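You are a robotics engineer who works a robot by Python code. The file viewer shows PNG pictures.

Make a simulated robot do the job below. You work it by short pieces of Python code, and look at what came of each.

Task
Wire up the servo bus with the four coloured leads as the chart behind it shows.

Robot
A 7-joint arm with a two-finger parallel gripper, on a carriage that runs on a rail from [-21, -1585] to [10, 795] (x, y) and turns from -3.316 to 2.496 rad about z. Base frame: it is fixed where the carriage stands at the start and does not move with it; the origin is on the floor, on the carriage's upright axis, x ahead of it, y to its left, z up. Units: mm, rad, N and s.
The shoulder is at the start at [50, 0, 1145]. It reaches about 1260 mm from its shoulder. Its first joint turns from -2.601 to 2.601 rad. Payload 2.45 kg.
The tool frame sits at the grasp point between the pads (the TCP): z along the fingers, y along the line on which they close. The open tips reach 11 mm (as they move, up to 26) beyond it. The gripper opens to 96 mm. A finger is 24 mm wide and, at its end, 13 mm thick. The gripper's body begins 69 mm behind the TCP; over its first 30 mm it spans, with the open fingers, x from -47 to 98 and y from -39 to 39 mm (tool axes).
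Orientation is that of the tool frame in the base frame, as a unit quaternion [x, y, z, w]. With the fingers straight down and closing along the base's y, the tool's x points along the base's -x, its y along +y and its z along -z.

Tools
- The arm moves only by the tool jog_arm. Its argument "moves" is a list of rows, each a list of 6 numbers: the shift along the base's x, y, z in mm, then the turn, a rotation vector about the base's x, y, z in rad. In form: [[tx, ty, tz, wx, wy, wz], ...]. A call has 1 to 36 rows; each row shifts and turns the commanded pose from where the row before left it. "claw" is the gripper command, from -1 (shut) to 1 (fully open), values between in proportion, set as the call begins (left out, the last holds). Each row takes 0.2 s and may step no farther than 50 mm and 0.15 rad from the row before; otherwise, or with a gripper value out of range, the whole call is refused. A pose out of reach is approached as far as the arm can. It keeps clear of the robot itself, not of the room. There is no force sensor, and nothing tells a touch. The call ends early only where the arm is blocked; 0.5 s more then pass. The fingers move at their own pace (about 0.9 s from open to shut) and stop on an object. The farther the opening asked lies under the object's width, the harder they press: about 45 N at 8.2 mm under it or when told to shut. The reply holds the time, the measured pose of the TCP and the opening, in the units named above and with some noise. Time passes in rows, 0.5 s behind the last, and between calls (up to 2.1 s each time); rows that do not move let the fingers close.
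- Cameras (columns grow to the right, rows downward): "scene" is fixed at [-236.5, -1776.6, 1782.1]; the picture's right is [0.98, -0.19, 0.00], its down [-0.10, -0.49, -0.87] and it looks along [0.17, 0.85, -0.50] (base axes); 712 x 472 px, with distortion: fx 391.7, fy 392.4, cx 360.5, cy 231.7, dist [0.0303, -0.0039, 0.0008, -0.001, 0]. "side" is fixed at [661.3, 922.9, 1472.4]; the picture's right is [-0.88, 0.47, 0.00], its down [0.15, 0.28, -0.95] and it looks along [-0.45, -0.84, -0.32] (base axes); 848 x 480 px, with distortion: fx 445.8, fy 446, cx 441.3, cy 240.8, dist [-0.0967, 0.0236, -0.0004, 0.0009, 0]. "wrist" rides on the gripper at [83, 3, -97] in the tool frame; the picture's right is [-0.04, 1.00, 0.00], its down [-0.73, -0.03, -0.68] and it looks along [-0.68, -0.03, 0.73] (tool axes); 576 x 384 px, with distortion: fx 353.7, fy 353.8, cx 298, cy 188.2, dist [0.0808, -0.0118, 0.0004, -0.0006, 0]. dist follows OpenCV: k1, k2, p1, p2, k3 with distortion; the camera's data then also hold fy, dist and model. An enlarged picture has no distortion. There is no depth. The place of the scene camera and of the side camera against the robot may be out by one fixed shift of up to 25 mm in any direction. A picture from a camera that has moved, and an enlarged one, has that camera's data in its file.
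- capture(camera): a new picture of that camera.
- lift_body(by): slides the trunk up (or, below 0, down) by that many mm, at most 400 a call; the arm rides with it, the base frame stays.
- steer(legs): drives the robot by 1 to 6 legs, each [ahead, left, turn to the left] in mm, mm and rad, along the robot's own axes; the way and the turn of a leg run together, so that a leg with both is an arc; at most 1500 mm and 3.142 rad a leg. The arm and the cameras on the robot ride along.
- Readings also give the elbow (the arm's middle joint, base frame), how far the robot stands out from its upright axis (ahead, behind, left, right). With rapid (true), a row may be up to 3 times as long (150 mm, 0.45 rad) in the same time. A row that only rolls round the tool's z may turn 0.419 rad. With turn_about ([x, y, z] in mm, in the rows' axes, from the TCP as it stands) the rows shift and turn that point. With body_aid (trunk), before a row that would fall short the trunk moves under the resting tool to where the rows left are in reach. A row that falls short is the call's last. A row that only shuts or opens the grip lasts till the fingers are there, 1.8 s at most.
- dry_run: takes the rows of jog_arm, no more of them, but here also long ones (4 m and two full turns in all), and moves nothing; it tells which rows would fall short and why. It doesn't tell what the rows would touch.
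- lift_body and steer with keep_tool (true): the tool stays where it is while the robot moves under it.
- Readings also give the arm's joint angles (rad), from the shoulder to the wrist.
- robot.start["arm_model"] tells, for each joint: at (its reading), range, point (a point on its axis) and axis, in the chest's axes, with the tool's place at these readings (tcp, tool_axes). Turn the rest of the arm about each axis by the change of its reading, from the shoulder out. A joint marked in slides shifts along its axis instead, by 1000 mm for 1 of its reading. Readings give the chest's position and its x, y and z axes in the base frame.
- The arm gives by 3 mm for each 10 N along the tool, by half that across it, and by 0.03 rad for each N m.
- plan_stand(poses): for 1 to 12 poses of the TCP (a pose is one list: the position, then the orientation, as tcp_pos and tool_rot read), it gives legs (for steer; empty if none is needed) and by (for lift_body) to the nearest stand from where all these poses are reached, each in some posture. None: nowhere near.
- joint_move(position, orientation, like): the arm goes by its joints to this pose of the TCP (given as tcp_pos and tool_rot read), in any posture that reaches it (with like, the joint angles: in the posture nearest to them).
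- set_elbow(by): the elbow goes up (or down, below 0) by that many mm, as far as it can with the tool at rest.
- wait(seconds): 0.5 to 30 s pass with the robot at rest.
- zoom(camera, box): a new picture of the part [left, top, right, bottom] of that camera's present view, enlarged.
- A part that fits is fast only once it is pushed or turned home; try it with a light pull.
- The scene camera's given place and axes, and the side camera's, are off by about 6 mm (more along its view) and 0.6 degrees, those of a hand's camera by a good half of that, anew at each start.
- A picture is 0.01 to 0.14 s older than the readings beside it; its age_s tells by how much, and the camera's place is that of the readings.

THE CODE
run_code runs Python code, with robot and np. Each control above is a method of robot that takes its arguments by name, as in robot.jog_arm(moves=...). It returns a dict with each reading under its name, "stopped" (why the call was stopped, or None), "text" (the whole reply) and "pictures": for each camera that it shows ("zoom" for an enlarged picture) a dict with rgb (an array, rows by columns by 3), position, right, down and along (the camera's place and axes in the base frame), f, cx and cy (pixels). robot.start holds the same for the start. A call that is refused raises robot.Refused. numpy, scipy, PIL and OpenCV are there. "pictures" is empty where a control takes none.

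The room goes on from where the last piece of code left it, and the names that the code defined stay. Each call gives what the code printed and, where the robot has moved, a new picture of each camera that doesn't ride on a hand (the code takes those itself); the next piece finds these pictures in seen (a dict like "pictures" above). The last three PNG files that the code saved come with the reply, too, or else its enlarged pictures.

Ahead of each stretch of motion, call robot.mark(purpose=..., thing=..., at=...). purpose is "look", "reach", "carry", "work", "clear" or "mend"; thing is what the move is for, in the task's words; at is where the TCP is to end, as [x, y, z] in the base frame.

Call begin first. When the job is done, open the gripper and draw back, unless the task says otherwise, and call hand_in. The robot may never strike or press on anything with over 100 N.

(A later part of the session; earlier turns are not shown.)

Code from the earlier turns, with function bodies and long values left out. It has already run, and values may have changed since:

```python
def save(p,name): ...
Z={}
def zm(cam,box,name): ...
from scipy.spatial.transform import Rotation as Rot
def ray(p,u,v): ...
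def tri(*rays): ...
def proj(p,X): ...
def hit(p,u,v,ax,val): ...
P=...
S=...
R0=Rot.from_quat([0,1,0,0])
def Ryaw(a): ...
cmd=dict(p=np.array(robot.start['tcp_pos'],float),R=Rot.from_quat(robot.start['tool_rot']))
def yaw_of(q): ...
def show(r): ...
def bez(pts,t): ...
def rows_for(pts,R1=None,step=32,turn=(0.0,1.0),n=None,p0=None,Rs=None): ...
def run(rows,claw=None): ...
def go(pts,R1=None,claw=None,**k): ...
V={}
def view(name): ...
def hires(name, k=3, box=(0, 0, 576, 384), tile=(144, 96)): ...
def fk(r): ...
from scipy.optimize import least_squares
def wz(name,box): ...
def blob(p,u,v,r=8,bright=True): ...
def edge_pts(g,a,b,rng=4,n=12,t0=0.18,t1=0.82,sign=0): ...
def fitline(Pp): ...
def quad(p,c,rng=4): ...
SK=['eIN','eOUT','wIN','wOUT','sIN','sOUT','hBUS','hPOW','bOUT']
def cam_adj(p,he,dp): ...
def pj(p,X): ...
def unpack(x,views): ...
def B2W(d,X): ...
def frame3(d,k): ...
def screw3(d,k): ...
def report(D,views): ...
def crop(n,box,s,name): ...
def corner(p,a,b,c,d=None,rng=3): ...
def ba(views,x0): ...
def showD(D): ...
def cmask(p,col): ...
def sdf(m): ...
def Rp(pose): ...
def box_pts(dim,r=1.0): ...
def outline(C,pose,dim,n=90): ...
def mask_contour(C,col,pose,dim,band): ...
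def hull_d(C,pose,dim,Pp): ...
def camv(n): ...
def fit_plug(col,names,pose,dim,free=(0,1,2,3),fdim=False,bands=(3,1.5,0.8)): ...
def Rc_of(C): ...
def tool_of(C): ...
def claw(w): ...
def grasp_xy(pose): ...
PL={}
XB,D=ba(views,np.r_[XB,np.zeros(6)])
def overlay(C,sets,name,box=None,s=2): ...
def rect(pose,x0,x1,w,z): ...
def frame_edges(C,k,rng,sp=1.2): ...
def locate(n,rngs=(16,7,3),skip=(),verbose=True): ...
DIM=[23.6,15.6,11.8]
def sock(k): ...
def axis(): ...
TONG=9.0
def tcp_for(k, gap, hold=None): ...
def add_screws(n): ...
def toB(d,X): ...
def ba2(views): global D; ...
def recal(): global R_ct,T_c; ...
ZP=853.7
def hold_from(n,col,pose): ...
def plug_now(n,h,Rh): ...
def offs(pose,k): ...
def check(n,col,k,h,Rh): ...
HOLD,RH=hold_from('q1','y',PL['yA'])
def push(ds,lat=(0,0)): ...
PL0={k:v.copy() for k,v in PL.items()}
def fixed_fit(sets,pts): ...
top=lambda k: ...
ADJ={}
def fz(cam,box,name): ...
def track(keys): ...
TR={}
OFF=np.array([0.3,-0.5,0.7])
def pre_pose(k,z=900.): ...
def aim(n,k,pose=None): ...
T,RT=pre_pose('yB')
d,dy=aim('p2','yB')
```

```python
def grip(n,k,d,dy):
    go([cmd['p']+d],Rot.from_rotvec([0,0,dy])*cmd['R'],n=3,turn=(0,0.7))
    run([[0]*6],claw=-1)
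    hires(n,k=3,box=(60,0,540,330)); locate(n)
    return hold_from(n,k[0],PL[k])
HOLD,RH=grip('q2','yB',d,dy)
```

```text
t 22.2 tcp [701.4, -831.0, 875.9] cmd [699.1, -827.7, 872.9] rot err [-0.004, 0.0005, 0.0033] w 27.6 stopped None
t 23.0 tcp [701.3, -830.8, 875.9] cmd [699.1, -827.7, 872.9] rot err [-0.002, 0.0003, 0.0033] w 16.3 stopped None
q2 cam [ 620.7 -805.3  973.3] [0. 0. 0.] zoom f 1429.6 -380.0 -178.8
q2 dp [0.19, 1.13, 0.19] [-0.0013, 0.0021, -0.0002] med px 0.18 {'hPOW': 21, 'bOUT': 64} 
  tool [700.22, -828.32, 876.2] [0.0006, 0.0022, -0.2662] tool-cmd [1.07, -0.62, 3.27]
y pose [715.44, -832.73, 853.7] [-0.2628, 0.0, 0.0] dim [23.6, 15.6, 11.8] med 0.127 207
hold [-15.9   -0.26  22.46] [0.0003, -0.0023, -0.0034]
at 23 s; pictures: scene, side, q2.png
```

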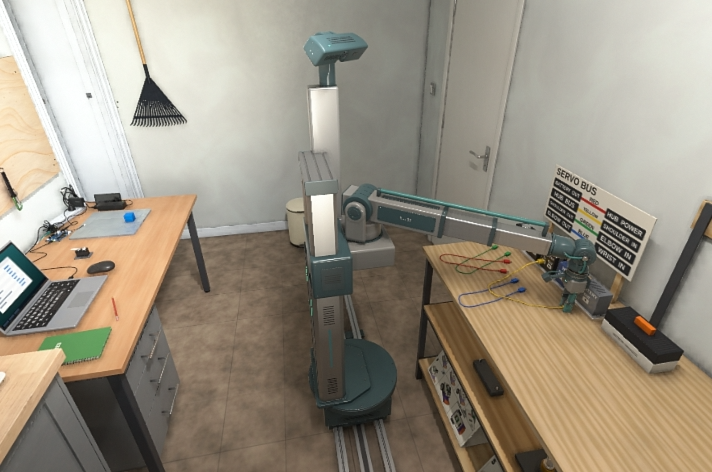

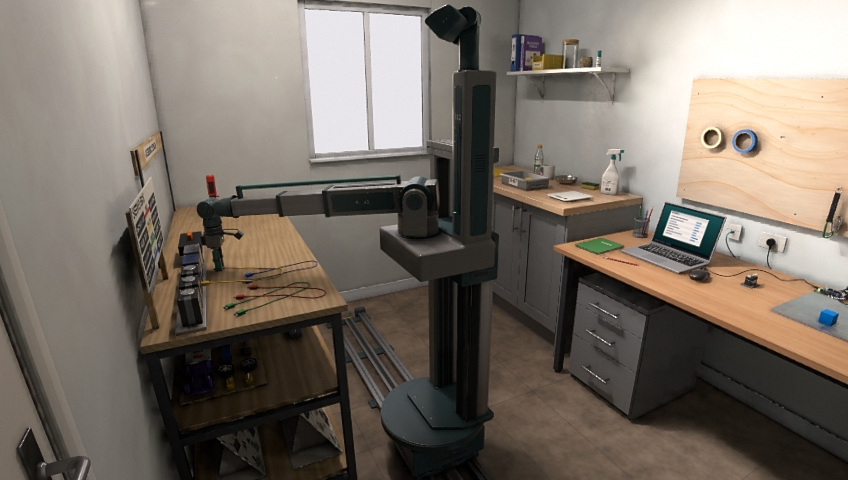

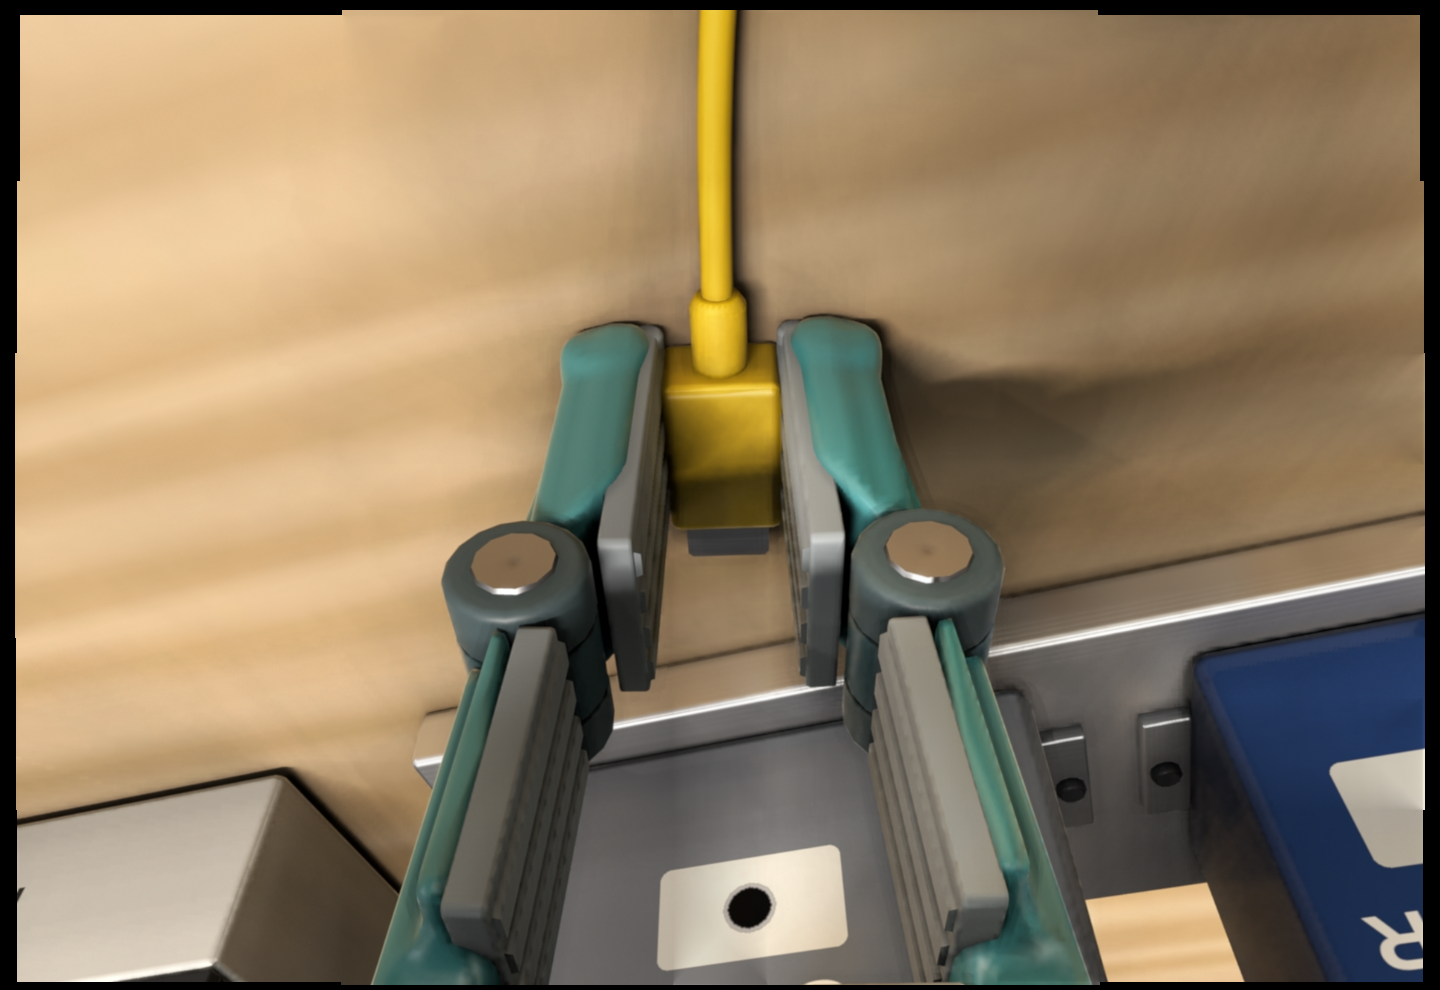

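```python
OFF=np.array([0.5,-0.7,1.8])
def present(n,k,col):
    hires(n,k=3,box=(60,60,540,330)); locate(n); pose,p2=check(n,col,k,HOLD,RH)
    tip=offs(pose,k)[0]; return tip
T=tcp_for('hBUS',TONG+5)-OFF; print(T)
robot.mark(purpose='carry',thing='yellow lead, second plug to HUB BUS',at=(T+[14,0,0]).tolist())
r=go([[699,-828,922],[712,-780,918],[706,T[1]-2,T[2]+2],[T[0]-14,T[1],T[2]],T],Ryaw(D['psi']),step=22,turn=(0.1,0.6))
tip=present('j1','hBUS','y'); fz('scene',[470,235,590,315],'ts');
```

```text
[ 731.28 -700.46  912.99]
t 25.1 tcp [732.9, -704.1, 914.4] cmd [731.3, -700.5, 913.0] rot err [0.002, -0.002, 0.0036] w 16.3 stopped None
j1 cam [ 649.9 -699.7 1009.4] [0. 0. 0.] zoom f 1429.6 -380.0 -178.8
j1 dp [-0.09, 0.61, 1.36] [0.0012, 0.0013, 0.0009] med px 0.1 {'sIN': 17, 'sOUT': 56, 'hBUS': 18, 'hPOW': 35} 
  tool [732.99, -701.49, 913.72] [0.0051, -0.0008, -0.0053] tool-cmd [1.72, -1.04, 0.73]
pred [ 748.91 -701.72  891.27] [-0.0019, -0.0031, 0.0048] tip, front rel. socket [-3.76 -0.02 -1.03] [-12.76  -0.11  -1.06]
y pose [748.94, -701.76, 891.27] [-0.0097, -0.0031, 0.0048] dim [23.6, 15.6, 11.8] med 0.177 233
fit tip, front [-3.73 -0.13 -1.03] [-12.73  -0.14  -1.06]
at 25 s; pictures: scene, side, j1.png, o.png, ts.png
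```

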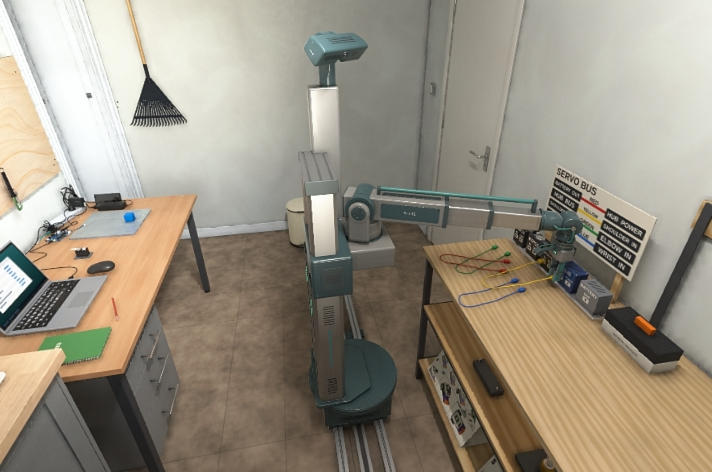

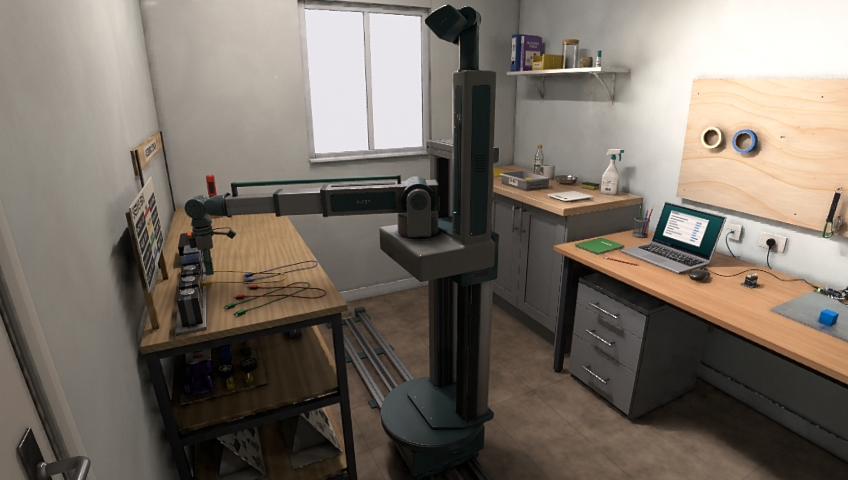

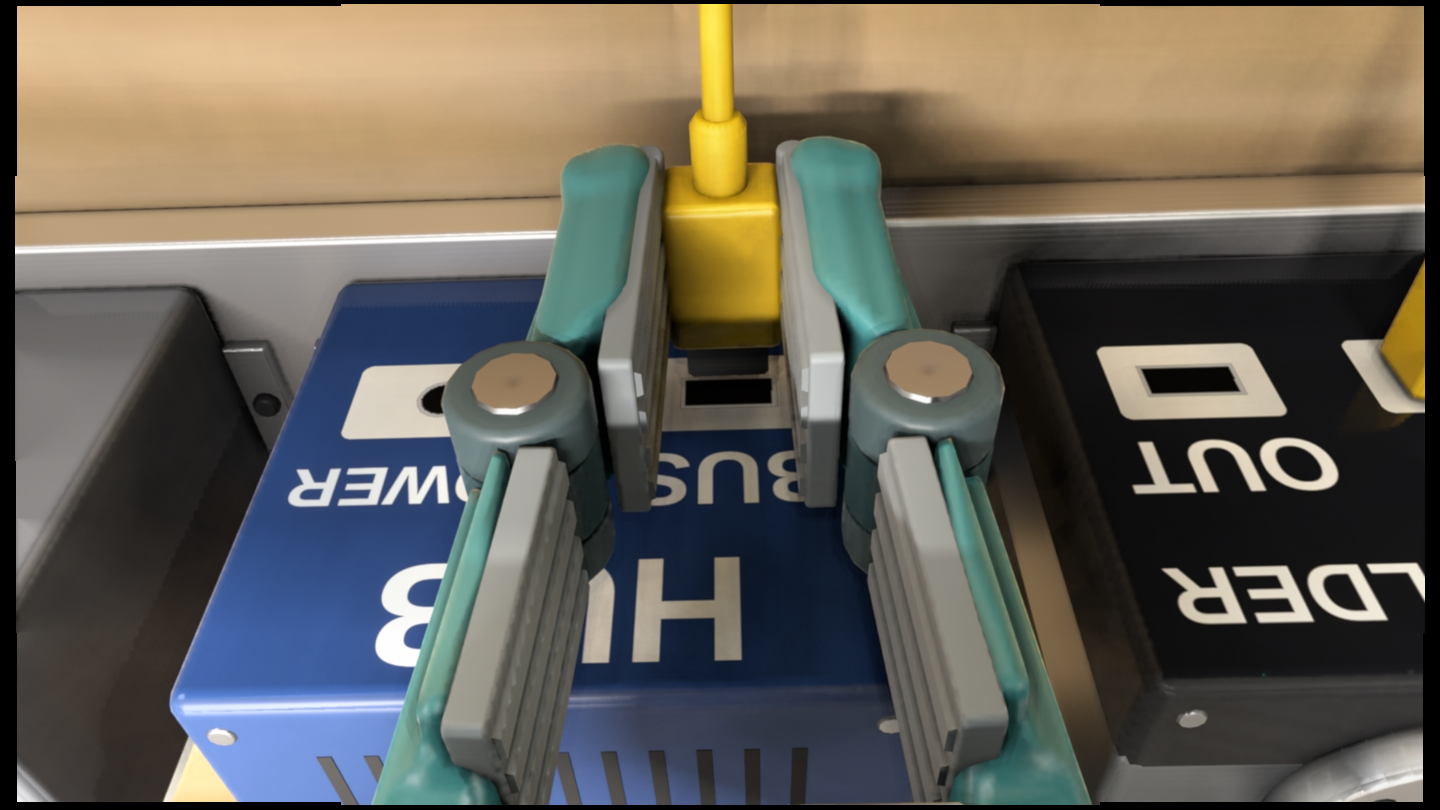

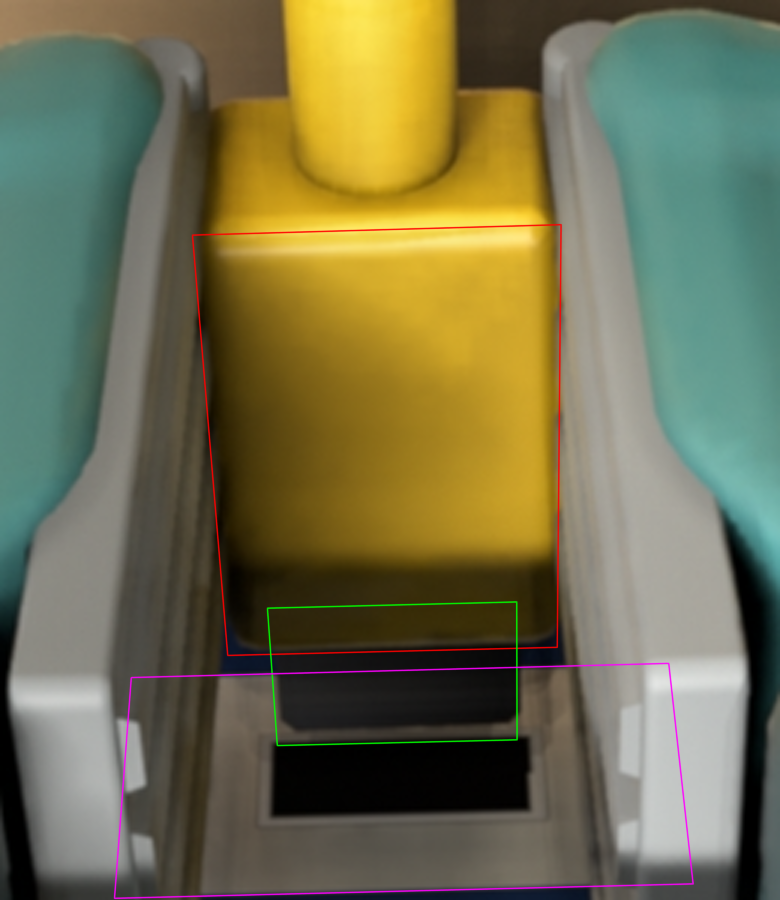

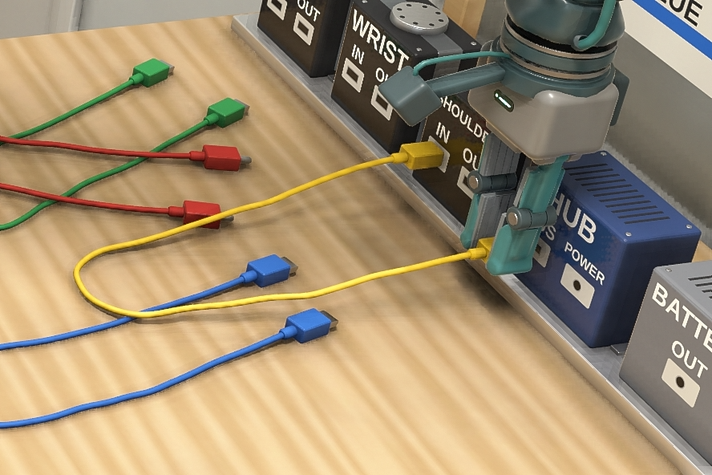

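```python
Ca=fz('scene',[460,240,570,313],'ta'); Cb=fz('side',[195,250,315,318],'tb')
```

```text
at 25 s; pictures: ta.png, tb.png
```

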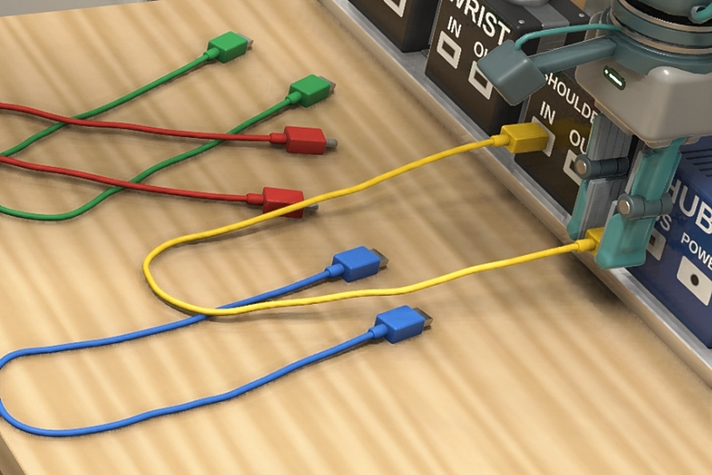

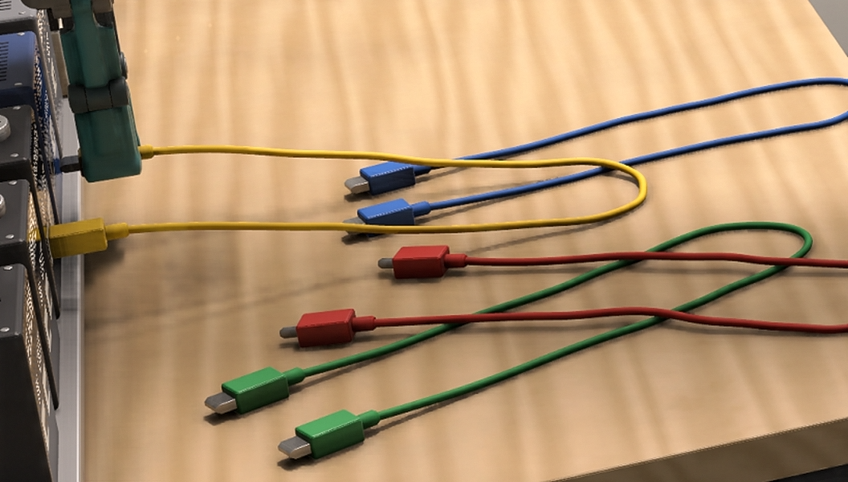

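```python
def dens(pl,n=400):
    pl=np.array(pl,float); s=np.r_[0,np.cumsum(np.linalg.norm(np.diff(pl,axis=0),axis=1))]; t=np.linspace(0,s[-1],n)
    return np.stack([np.interp(t,s,pl[:,k]) for k in range(pl.shape[1])],1)
def curve3(Ca,pa,Cb,pb):
    out=[]; RB=[ray(Cb,*q) for q in dens(pb)]
    for q in pa:
        ra=ray(Ca,*q); e=[abs((rb[0]-ra[0])@np.cross(ra[1],rb[1]))/np.linalg.norm(np.cross(ra[1],rb[1])) for rb in RB]
        i=int(np.argmin(e)); out.append(np.r_[tri(ra,RB[i])[0],e[i]])
    return np.array(out)
print(curve3(Ca,[(490,143),(440,155),(400,169),(355,188),(300,205),(260,218),(220,231),(180,240),(152,255)],Cb,[(128,230),(200,227),(260,226),(330,228),(400,230),(480,227),(550,222),(600,217),(630,207),(643,190)]).round(0))
print(curve3(Ca,[(575,246),(520,258),(460,272),(405,290),(360,293),(300,302),(250,308),(210,312),(175,303)],Cb,[(155,151),(220,150),(280,153),(350,156),(420,161),(480,163),(540,162),(590,161),(625,168),(640,180)]).round(0))
for k in['rB','bA','bB']: print(k,grasp_xy(PL[k]),PL[k][3])
```

```text
[[ 728. -594.  892.    0.]
 [ 695. -593.  887.    0.]
 [ 668. -594.  881.    0.]
 [ 638. -597.  872.    0.]
 [ 602. -596.  864.    0.]
 [ 575. -597.  859.    0.]
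 [ 548. -599.  854.    0.]
 [ 522. -599.  851.    0.]
 [ 500. -607.  849.    0.]]
[[ 714. -702.  892.    0.]
 [ 681. -699.  886.    0.]
 [ 646. -695.  879.    0.]
 [ 613. -695.  870.    0.]
 [ 589. -687.  866.    0.]
 [ 555. -681.  860.    0.]
 [ 526. -676.  856.    0.]
 [ 504. -671.  853.    0.]
 [ 489. -656.  851.    0.]]
rB [ 598.13 -575.97] -0.43249811013562084
bA [ 608.35 -647.27] 0.2164502731488002
bB [ 601.92 -705.87] 0.23982021635005235
at 25 s; pictures: none, as the robot has not moved
```

```python
def press(n,k,col,tip,over=5.8):
    dist=-tip[0]+TONG+over
    robot.mark(purpose='work',thing='press %s plug home in %s'%(NAME[col],NAME[k]),at=(cmd['p']+[dist-over,0,0]).tolist())
    first=max(0.5,-tip[0]-2.0); rest=dist-first
    run(push([first]+list(rest*np.array([.2,.25,.25,.18,.12])),(-tip[1],-tip[2])))
    hires(n,k=3,box=(60,60,540,330)); locate(n); pose,p2=check(n,col,k,HOLD,RH); return offs(pose,k)[1]
NAME=dict(y='yellow',r='red',g='green',b='blue',eIN='ELBOW IN',eOUT='ELBOW OUT',wIN='WRIST IN',sIN='SHOULDER IN',sOUT='SHOULDER OUT',hBUS='HUB BUS',hPOW='HUB POWER',bOUT='BATTERY OUT')
front=press('j2','hBUS','y',tip)
```

```text
t 26.6 tcp [745.4, -703.3, 915.5] cmd [749.8, -700.7, 914.0] rot err [0.0021, 0.01, 0.0016] w 16.3 stopped None
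j2 cam [ 664.  -699.  1013.4] [0. 0. 0.] zoom f 1429.6 -380.0 -178.8
j2 dp [0.0, 0.7, -0.24] [0.001, -0.0001, 0.0005] med px 0.08 {'sIN': 15, 'sOUT': 56, 'hPOW': 56} 
  tool [745.9, -701.3, 915.05] [0.0016, 0.0122, -0.0086] tool-cmd [-3.94, -0.65, 1.03]
pred [ 761.52 -701.66  892.4 ] [-0.0052, 0.0099, 0.0013] tip, front rel. socket [ 8.85  0.16 -0.02] [-0.15  0.1   0.07]
y pose [761.92, -701.73, 892.4] [-0.0148, 0.0099, 0.0013] dim [23.6, 15.6, 11.8] med 0.156 190
fit tip, front [ 9.25  0.   -0.02] [0.25 0.03 0.07]
at 27 s; pictures: scene, side, j2.png, o.png
```

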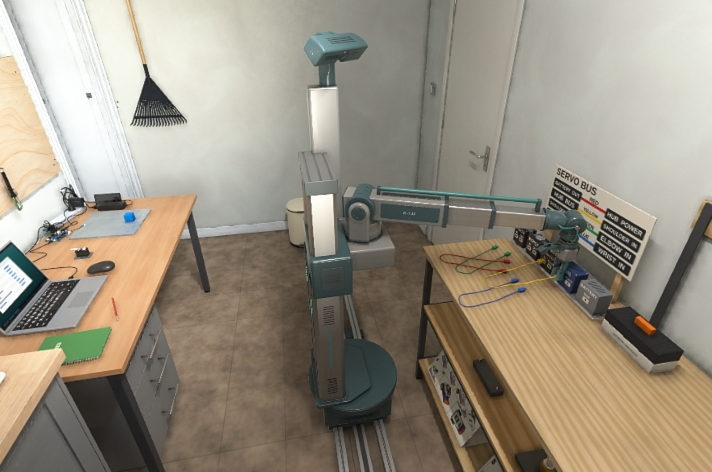

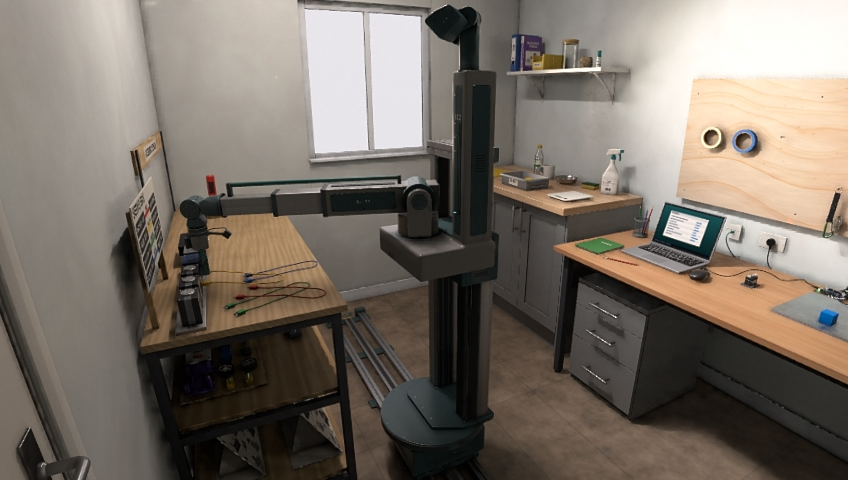

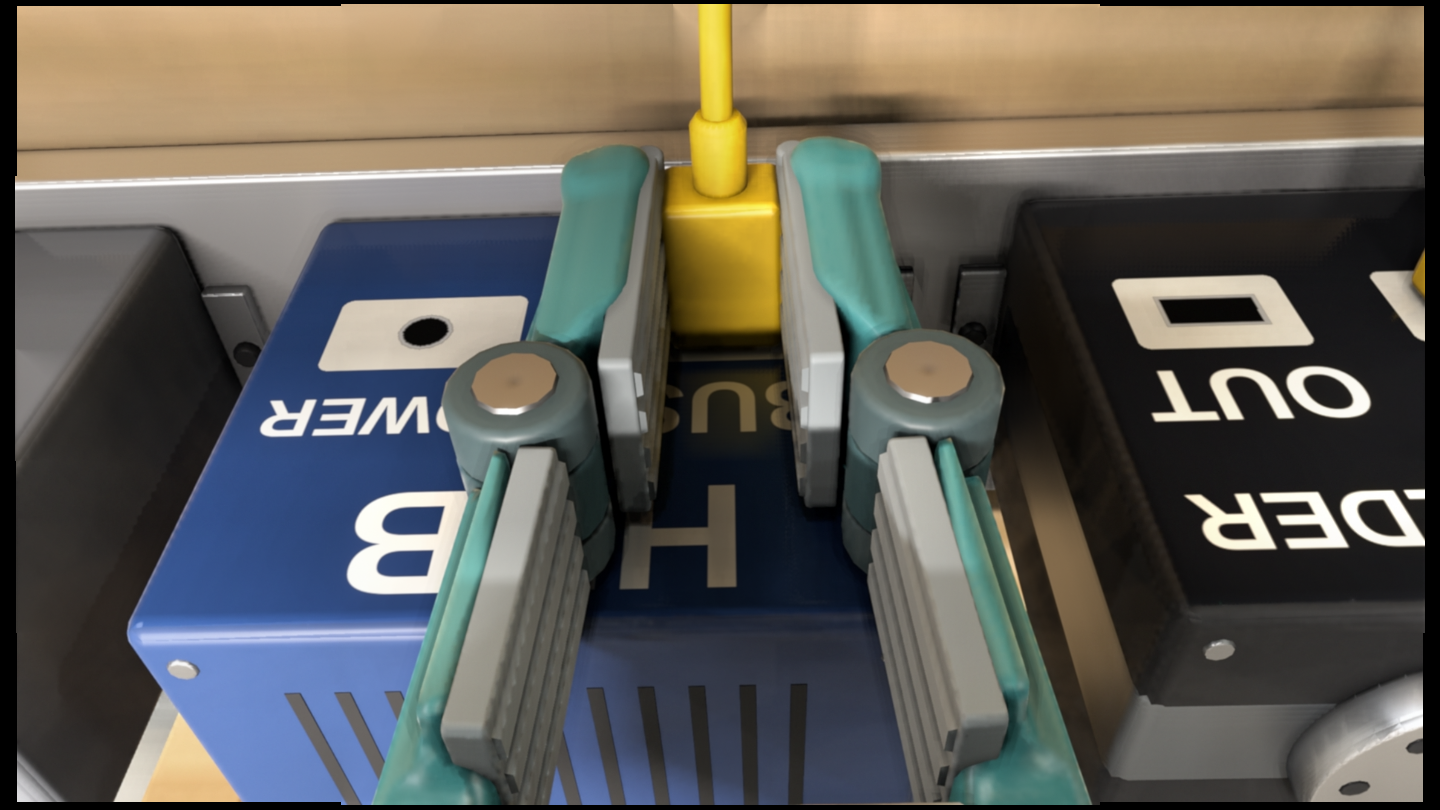

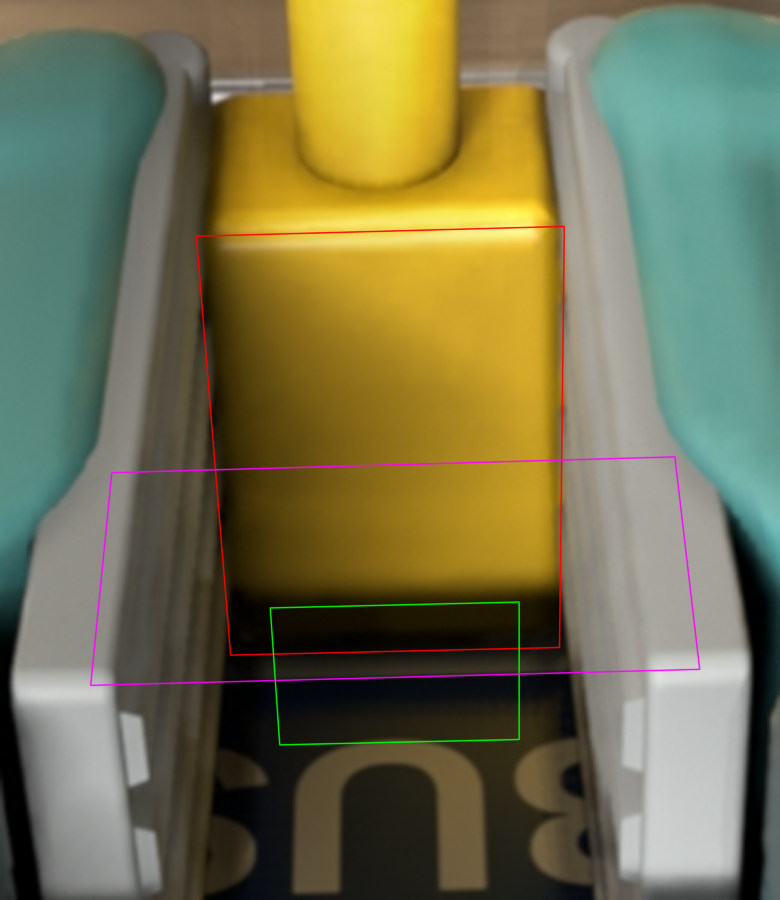

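```python
def pull(n,k,col,back=8.3):
    robot.mark(purpose='work',thing='light pull on %s plug in %s'%(NAME[col],NAME[k]),at=(cmd['p']+[-back,0,0]).tolist())
    run(push([-back*0.56,-back*0.44]))
    hires(n,k=3,box=(60,60,540,330)); locate(n); pose=plug_now(n,HOLD,RH); f=offs(pose,k)[1]; print('front rel. socket',f); return f
pull('j3','hBUS','y')
Ca=fz('scene',[460,240,570,313],'ta'); Cb=fz('side',[195,250,315,318],'tb')
```

```text
t 27.2 tcp [745.1, -703.3, 915.2] cmd [741.5, -700.6, 914.0] rot err [-0.002, -0.004, 0.0016] w 16.3 stopped None
j3 cam [ 661.5 -698.3 1011.2] [0. 0. 0.] zoom f 1429.6 -380.0 -178.8
j3 dp [0.79, 0.13, 0.46] [-0.0005, 0.0005, 0.0008] med px 0.09 {'sIN': 15, 'sOUT': 56, 'hPOW': 56} 
  tool [745.6, -701.28, 914.74] [0.0005, -0.0022, -0.0085] tool-cmd [4.06, -0.72, 0.72]
front rel. socket [-0.13  0.1  -0.02]
at 27 s; pictures: scene, side, j3.png, ta.png, tb.png
```

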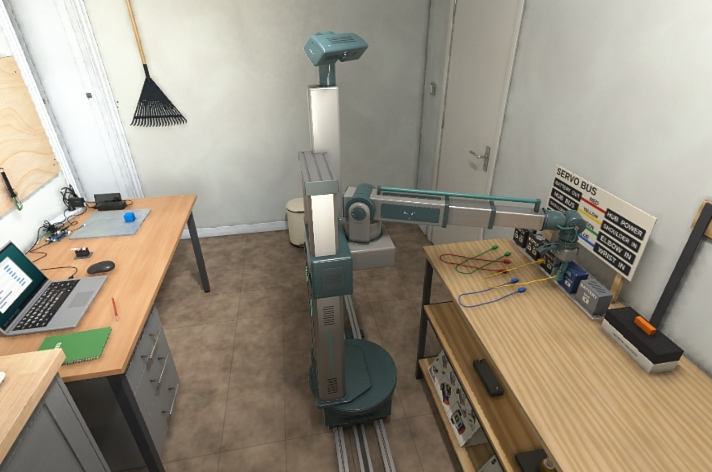

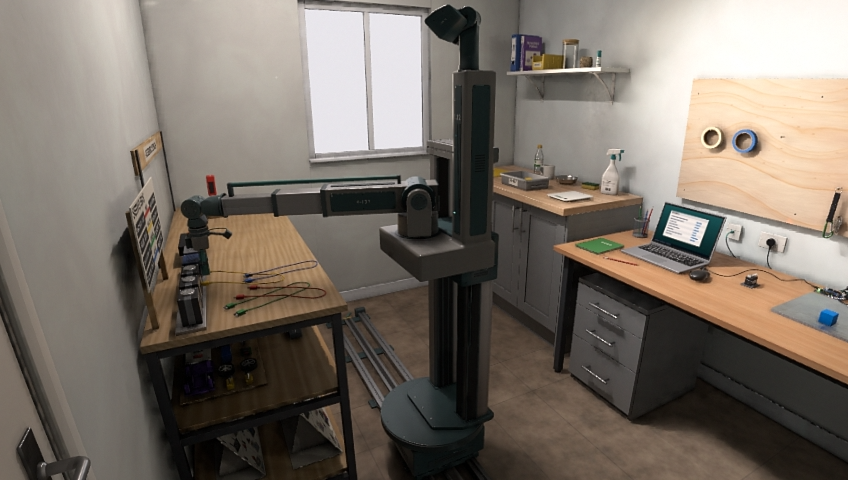

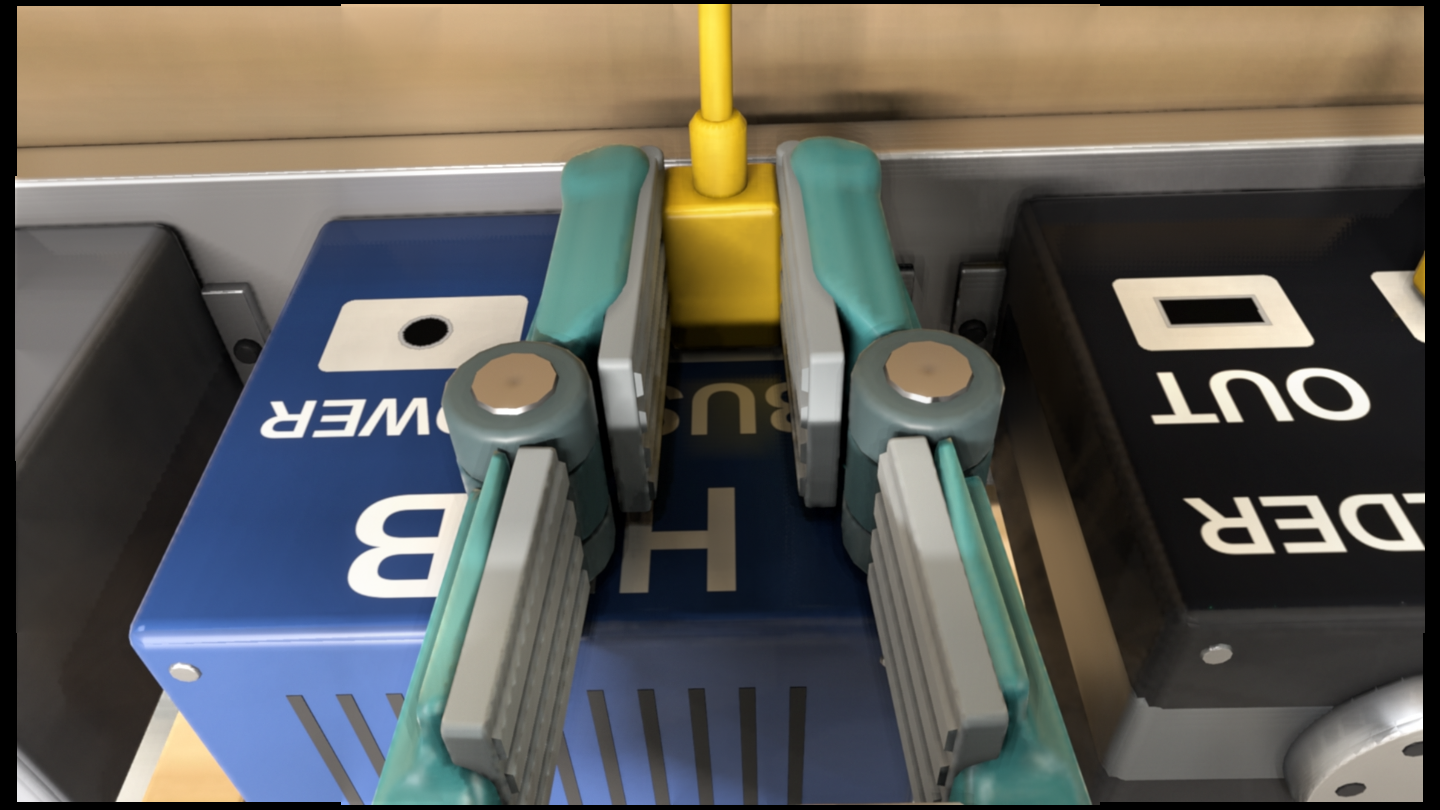

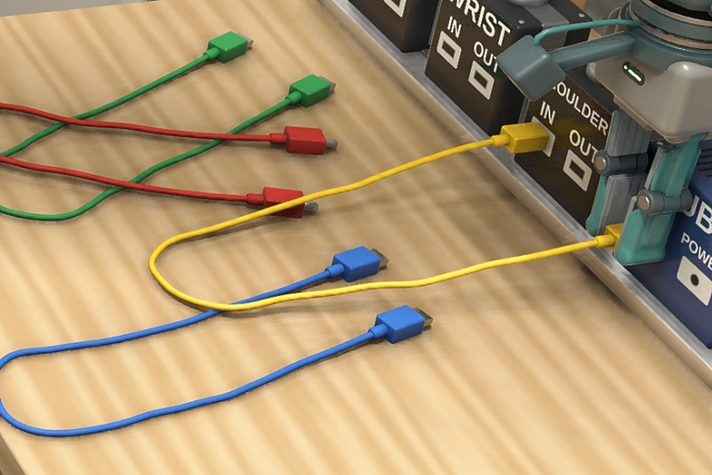

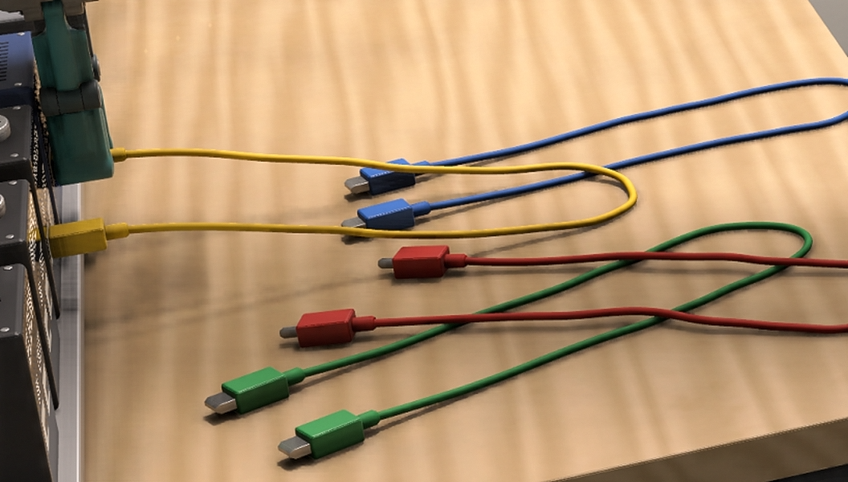

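```python
print(curve3(Ca,[(400,167),(355,185),(300,201),(260,214),(220,227),(180,238),(157,252)],Cb,[(128,230),(200,227),(260,227),(330,230),(400,234),(480,232),(550,226),(600,218),(625,208),(634,190)]).round(0))
def release(k,col,w=27):
    robot.mark(purpose='clear',thing='%s plug in %s'%(NAME[col],NAME[k]),at=(cmd['p']+[-4,0,35]).tolist())
    run([[0]*6],claw=claw(w))
release('hBUS','y',26)
ax=Rp(PL['rB'])[:,0]; T,RT=pre_pose('rB',902); T=T-ax*40; print(T)
robot.mark(purpose='reach',thing='red lead, first plug',at=np.r_[grasp_xy(PL['rB']),876].tolist())
p=cmd['p']
r=go([p+[-6,0,62],p+[-40,20,62],[T[0]+15,T[1]-15,965],[T[0],T[1],940],T],RT,step=30,turn=(0.15,0.85))
d,dy=aim('p3','rB')
```

```text
[[ 669. -593.  881.    0.]
 [ 639. -594.  872.    0.]
 [ 605. -592.  864.    0.]
 [ 578. -593.  858.    0.]
 [ 550. -595.  854.    0.]
 [ 523. -597.  851.    0.]
 [ 504. -605.  849.    0.]]
t 28.1 tcp [742.2, -703.0, 915.6] cmd [741.5, -700.6, 914.0] rot err [0.0, 0.002, -0.0004] w 25.7 stopped None
[ 561.32 -558.5   900.2 ]
t 30.6 tcp [561.9, -560.0, 902.8] cmd [561.3, -558.5, 900.2] rot err [-0.0015, 0.0024, 0.0009] w 25.7 stopped None
p3 cam [ 488.4 -521.4  998.2] [0. 0. 0.] zoom f 1429.6 -380.0 -178.8
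Traceback (most recent call last):
  File "code40", line 11, in <module>
    d,dy=aim('p3','rB')
         ~~~^^^^^^^^^^^
  File "code33", line 6, in aim
    hires(n,k=3,box=(60,0,540,330)); C,pt,Rt=locate(n)
                                             ~~~~~~^^^
  File "code23", line 26, in locate
    s=least_squares(res,dp,x_scale=[1,1,1,.003,.003,.003]); dp=s.x
  File "code23", line 23, in res
    Cx=cam_adj(V[n],D['he'],x); e=((pj(Cx,E[:,:3])-E[:,3:5])*E[:,5:7]).sum(1)
                                          ~^^^^^^
IndexError: too many indices for array: array is 1-dimensional, but 2 were indexed
at 31 s; pictures: scene, side, p3.png
```

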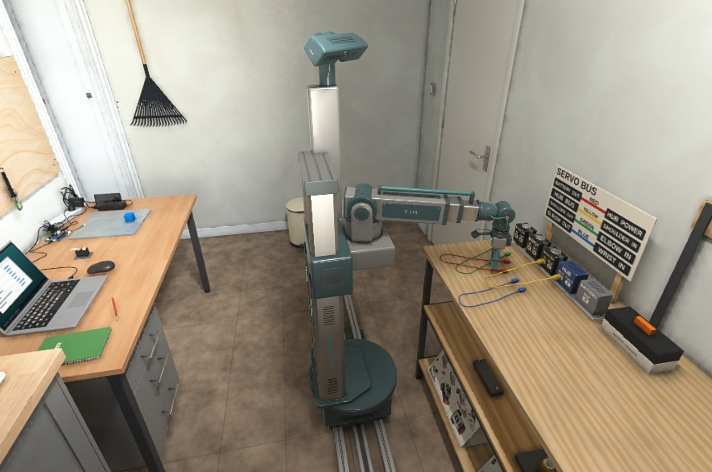

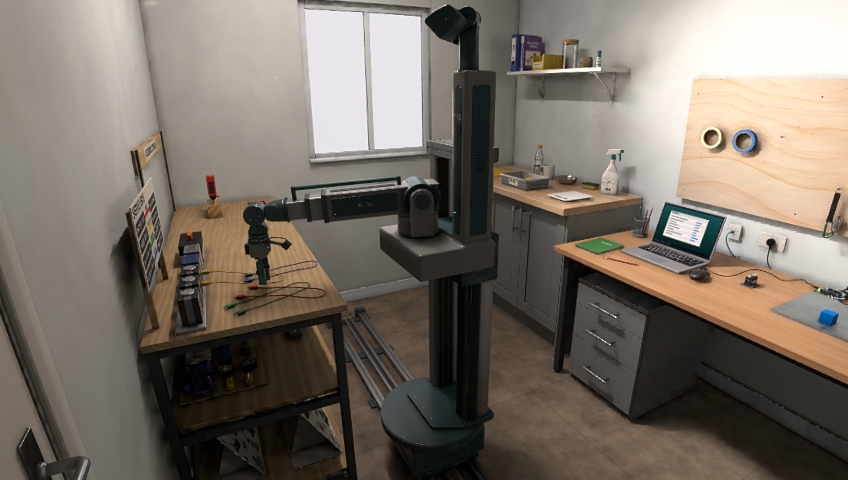

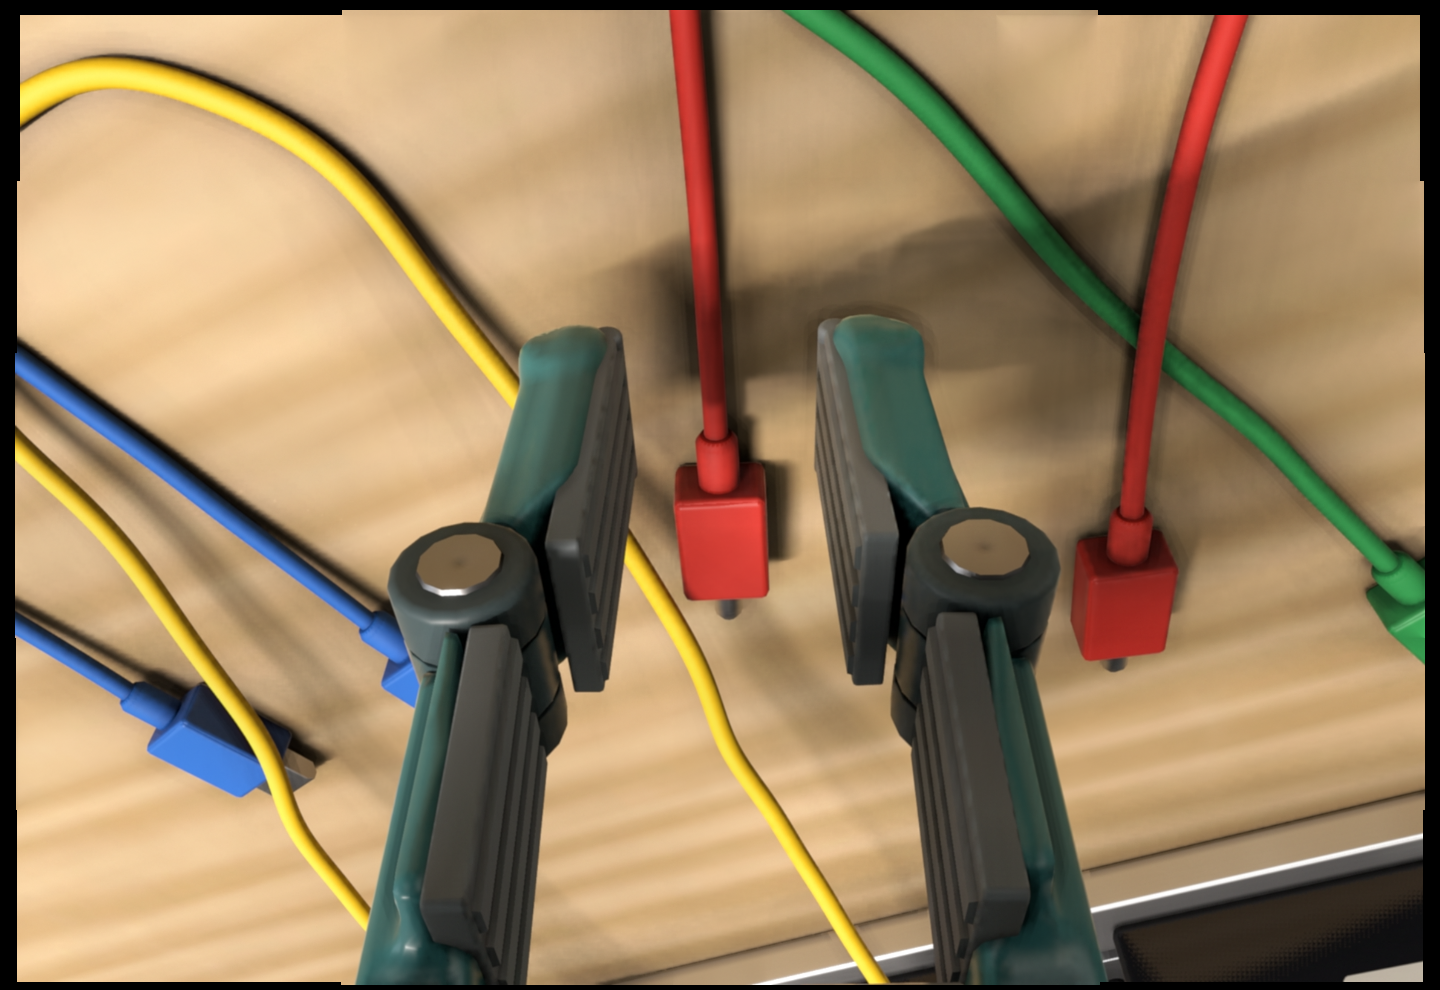

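```python
def locate2(n,keys):
    dp=np.zeros(6)
    for band in(3,1.5,.7):
        C=cam_adj(V[n],D['he'],dp); K=[(k,)+mask_contour(C,k[0],PL[k],DIM,band) for k in keys]; K=[x for x in K if len(x[1])>15]
        E=np.array([e for k in SK if (frame3(D,k).mean(0)-C['position'])@C['along']>30 for e in frame_edges(C,k,band*3+1)]).reshape(-1,8)
        def res(x):
            Cx=cam_adj(V[n],D['he'],x); e=np.concatenate([hull_d(Cx,PL[k],DIM,Pp)/sc for k,Pp,sc in K])/0.3
            e=np.sign(e)*np.sqrt(np.log1p(e**2))*0.5
            f=((pj(Cx,E[:,:3])-E[:,3:5])*E[:,5:7]).sum(1)/(0.7*band) if len(E) else np.zeros(0)
            return np.r_[e,np.sign(f)*np.sqrt(np.log1p(f**2)),x[:3]/0.9,x[3:]/0.0015]
        s=least_squares(res,dp,x_scale=[1,1,1,.003,.003,.003]); dp=s.x
    D['dp'][n]=dp; C=camv(n); pt,Rt=tool_of(C)
    print(n,'dp',dp[:3].round(2).tolist(),dp[3:].round(4).tolist(),{k:(len(Pp),round(float(np.median(np.abs(hull_d(C,PL[k],DIM,Pp)/sc))),2)) for k,Pp,sc in K},len(E),'\n  tool',pt.round(2).tolist(),(Rt*R0.inv()).as_rotvec().round(4).tolist(),'tool-cmd',(pt-V[n]['cmd']).round(2).tolist(),'read',V[n]['tcp'])
    return C,pt,Rt
for k in ['bA','bB','gA','gB','rA','rB']: PL[k][2]=ZP if k=='rB' else PL[k][2]
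C,pt,Rt=locate2('p3',['rA','bB','rB','gB'])
p_,_=fit_plug('r',['p3'],PL['rB'],DIM,free=(0,1,3),bands=(3,1.5,.7)); PL['rB']=p_
d=np.r_[grasp_xy(p_),876.6]-pt; dy=p_[3]-(Rt*R0.inv()).as_rotvec()[2]; print(d,dy)
def foot(xy,yaw,w,z):
    out=[]
    for sg in(-1,1):
        out.append(np.array([[a,sg*b,0] for a,b in[(-12,w/2),(12,w/2),(12,w/2+13),(-12,w/2+13)]])@Rp([0,0,0,yaw,0,0]).T+np.r_[xy,z])
    return out
overlay(C,[(f,(255,255,255)) for f in foot(pt[:2],p_[3],26,855)]+[(f,(0,0,255)) for f in foot(grasp_xy(p_),p_[3],26,862)],'o.png',(300,150,1100,800),1)
```

```text
p3 dp [0.65, 0.5, 0.23] [0.0009, -0.0012, -0.0022] {'rA': (176, 0.16), 'bB': (79, 0.06), 'rB': (186, 0.16), 'gB': (53, 0.11)} 12 
  tool [563.38, -558.16, 901.33] [0.0003, -0.0001, -0.4357] tool-cmd [2.06, 0.34, 1.13] read [ 561.9 -560.   902.8]
r pose [613.07, -582.67, 853.7] [-0.4152, 0.0, 0.0] dim [23.6, 15.6, 11.8] med 0.106 185
[ 34.59 -17.85 -24.73] 0.02045365439438185
at 31 s; pictures: o.png
```

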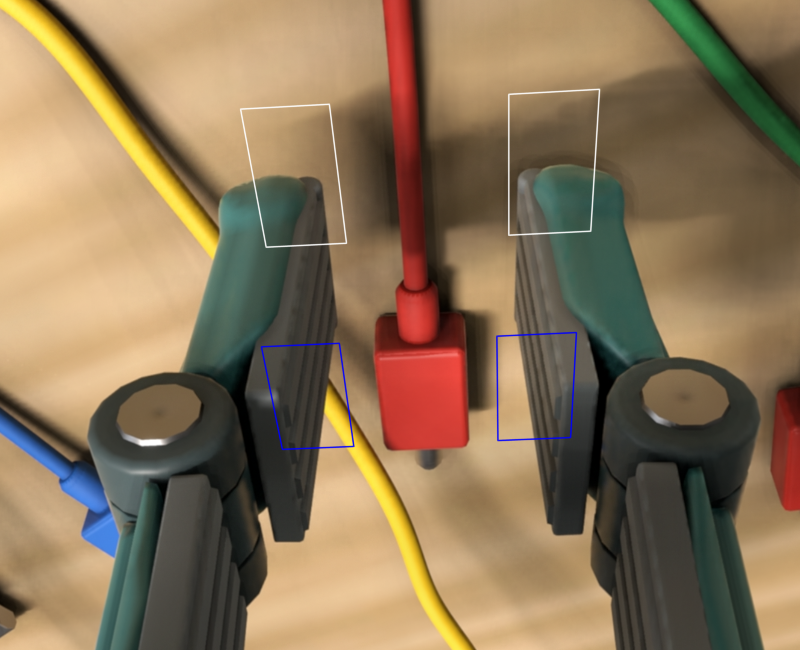

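```python
p=cmd['p'].copy(); E_=p+d+[0,0,0.2]
r=go([p+[0,0,-22],p+[d[0]*0.02,d[1]*0.02,-25],p+[d[0]*0.1,d[1]*0.1,-24],E_],Rot.from_rotvec([0,0,dy])*cmd['R'],n=7,turn=(0,0.4))
hires('p3b',k=3,box=(60,0,540,330)); C,pt,Rt=locate2('p3b',['rA','bB','rB','gB','bA'])
```

```text
t 32.4 tcp [596.2, -577.2, 877.4] cmd [595.9, -576.4, 875.7] rot err [0.0, 0.0, 0.0032] w 25.7 stopped None
p3b cam [ 520.9 -540.9  972.8] [0. 0. 0.] zoom f 1429.6 -380.0 -178.8
p3b dp [0.21, 0.98, -0.16] [0.0011, -0.0007, -0.0012] {'rA': (231, 0.14), 'bB': (83, 0.1), 'rB': (248, 0.13), 'bA': (92, 0.24)} 0 
  tool [596.35, -575.38, 875.57] [0.0018, -0.0008, -0.4132] tool-cmd [0.44, 0.97, -0.09] read [ 596.2 -577.2  877.4]
at 32 s; pictures: scene, side, p3b.png
```

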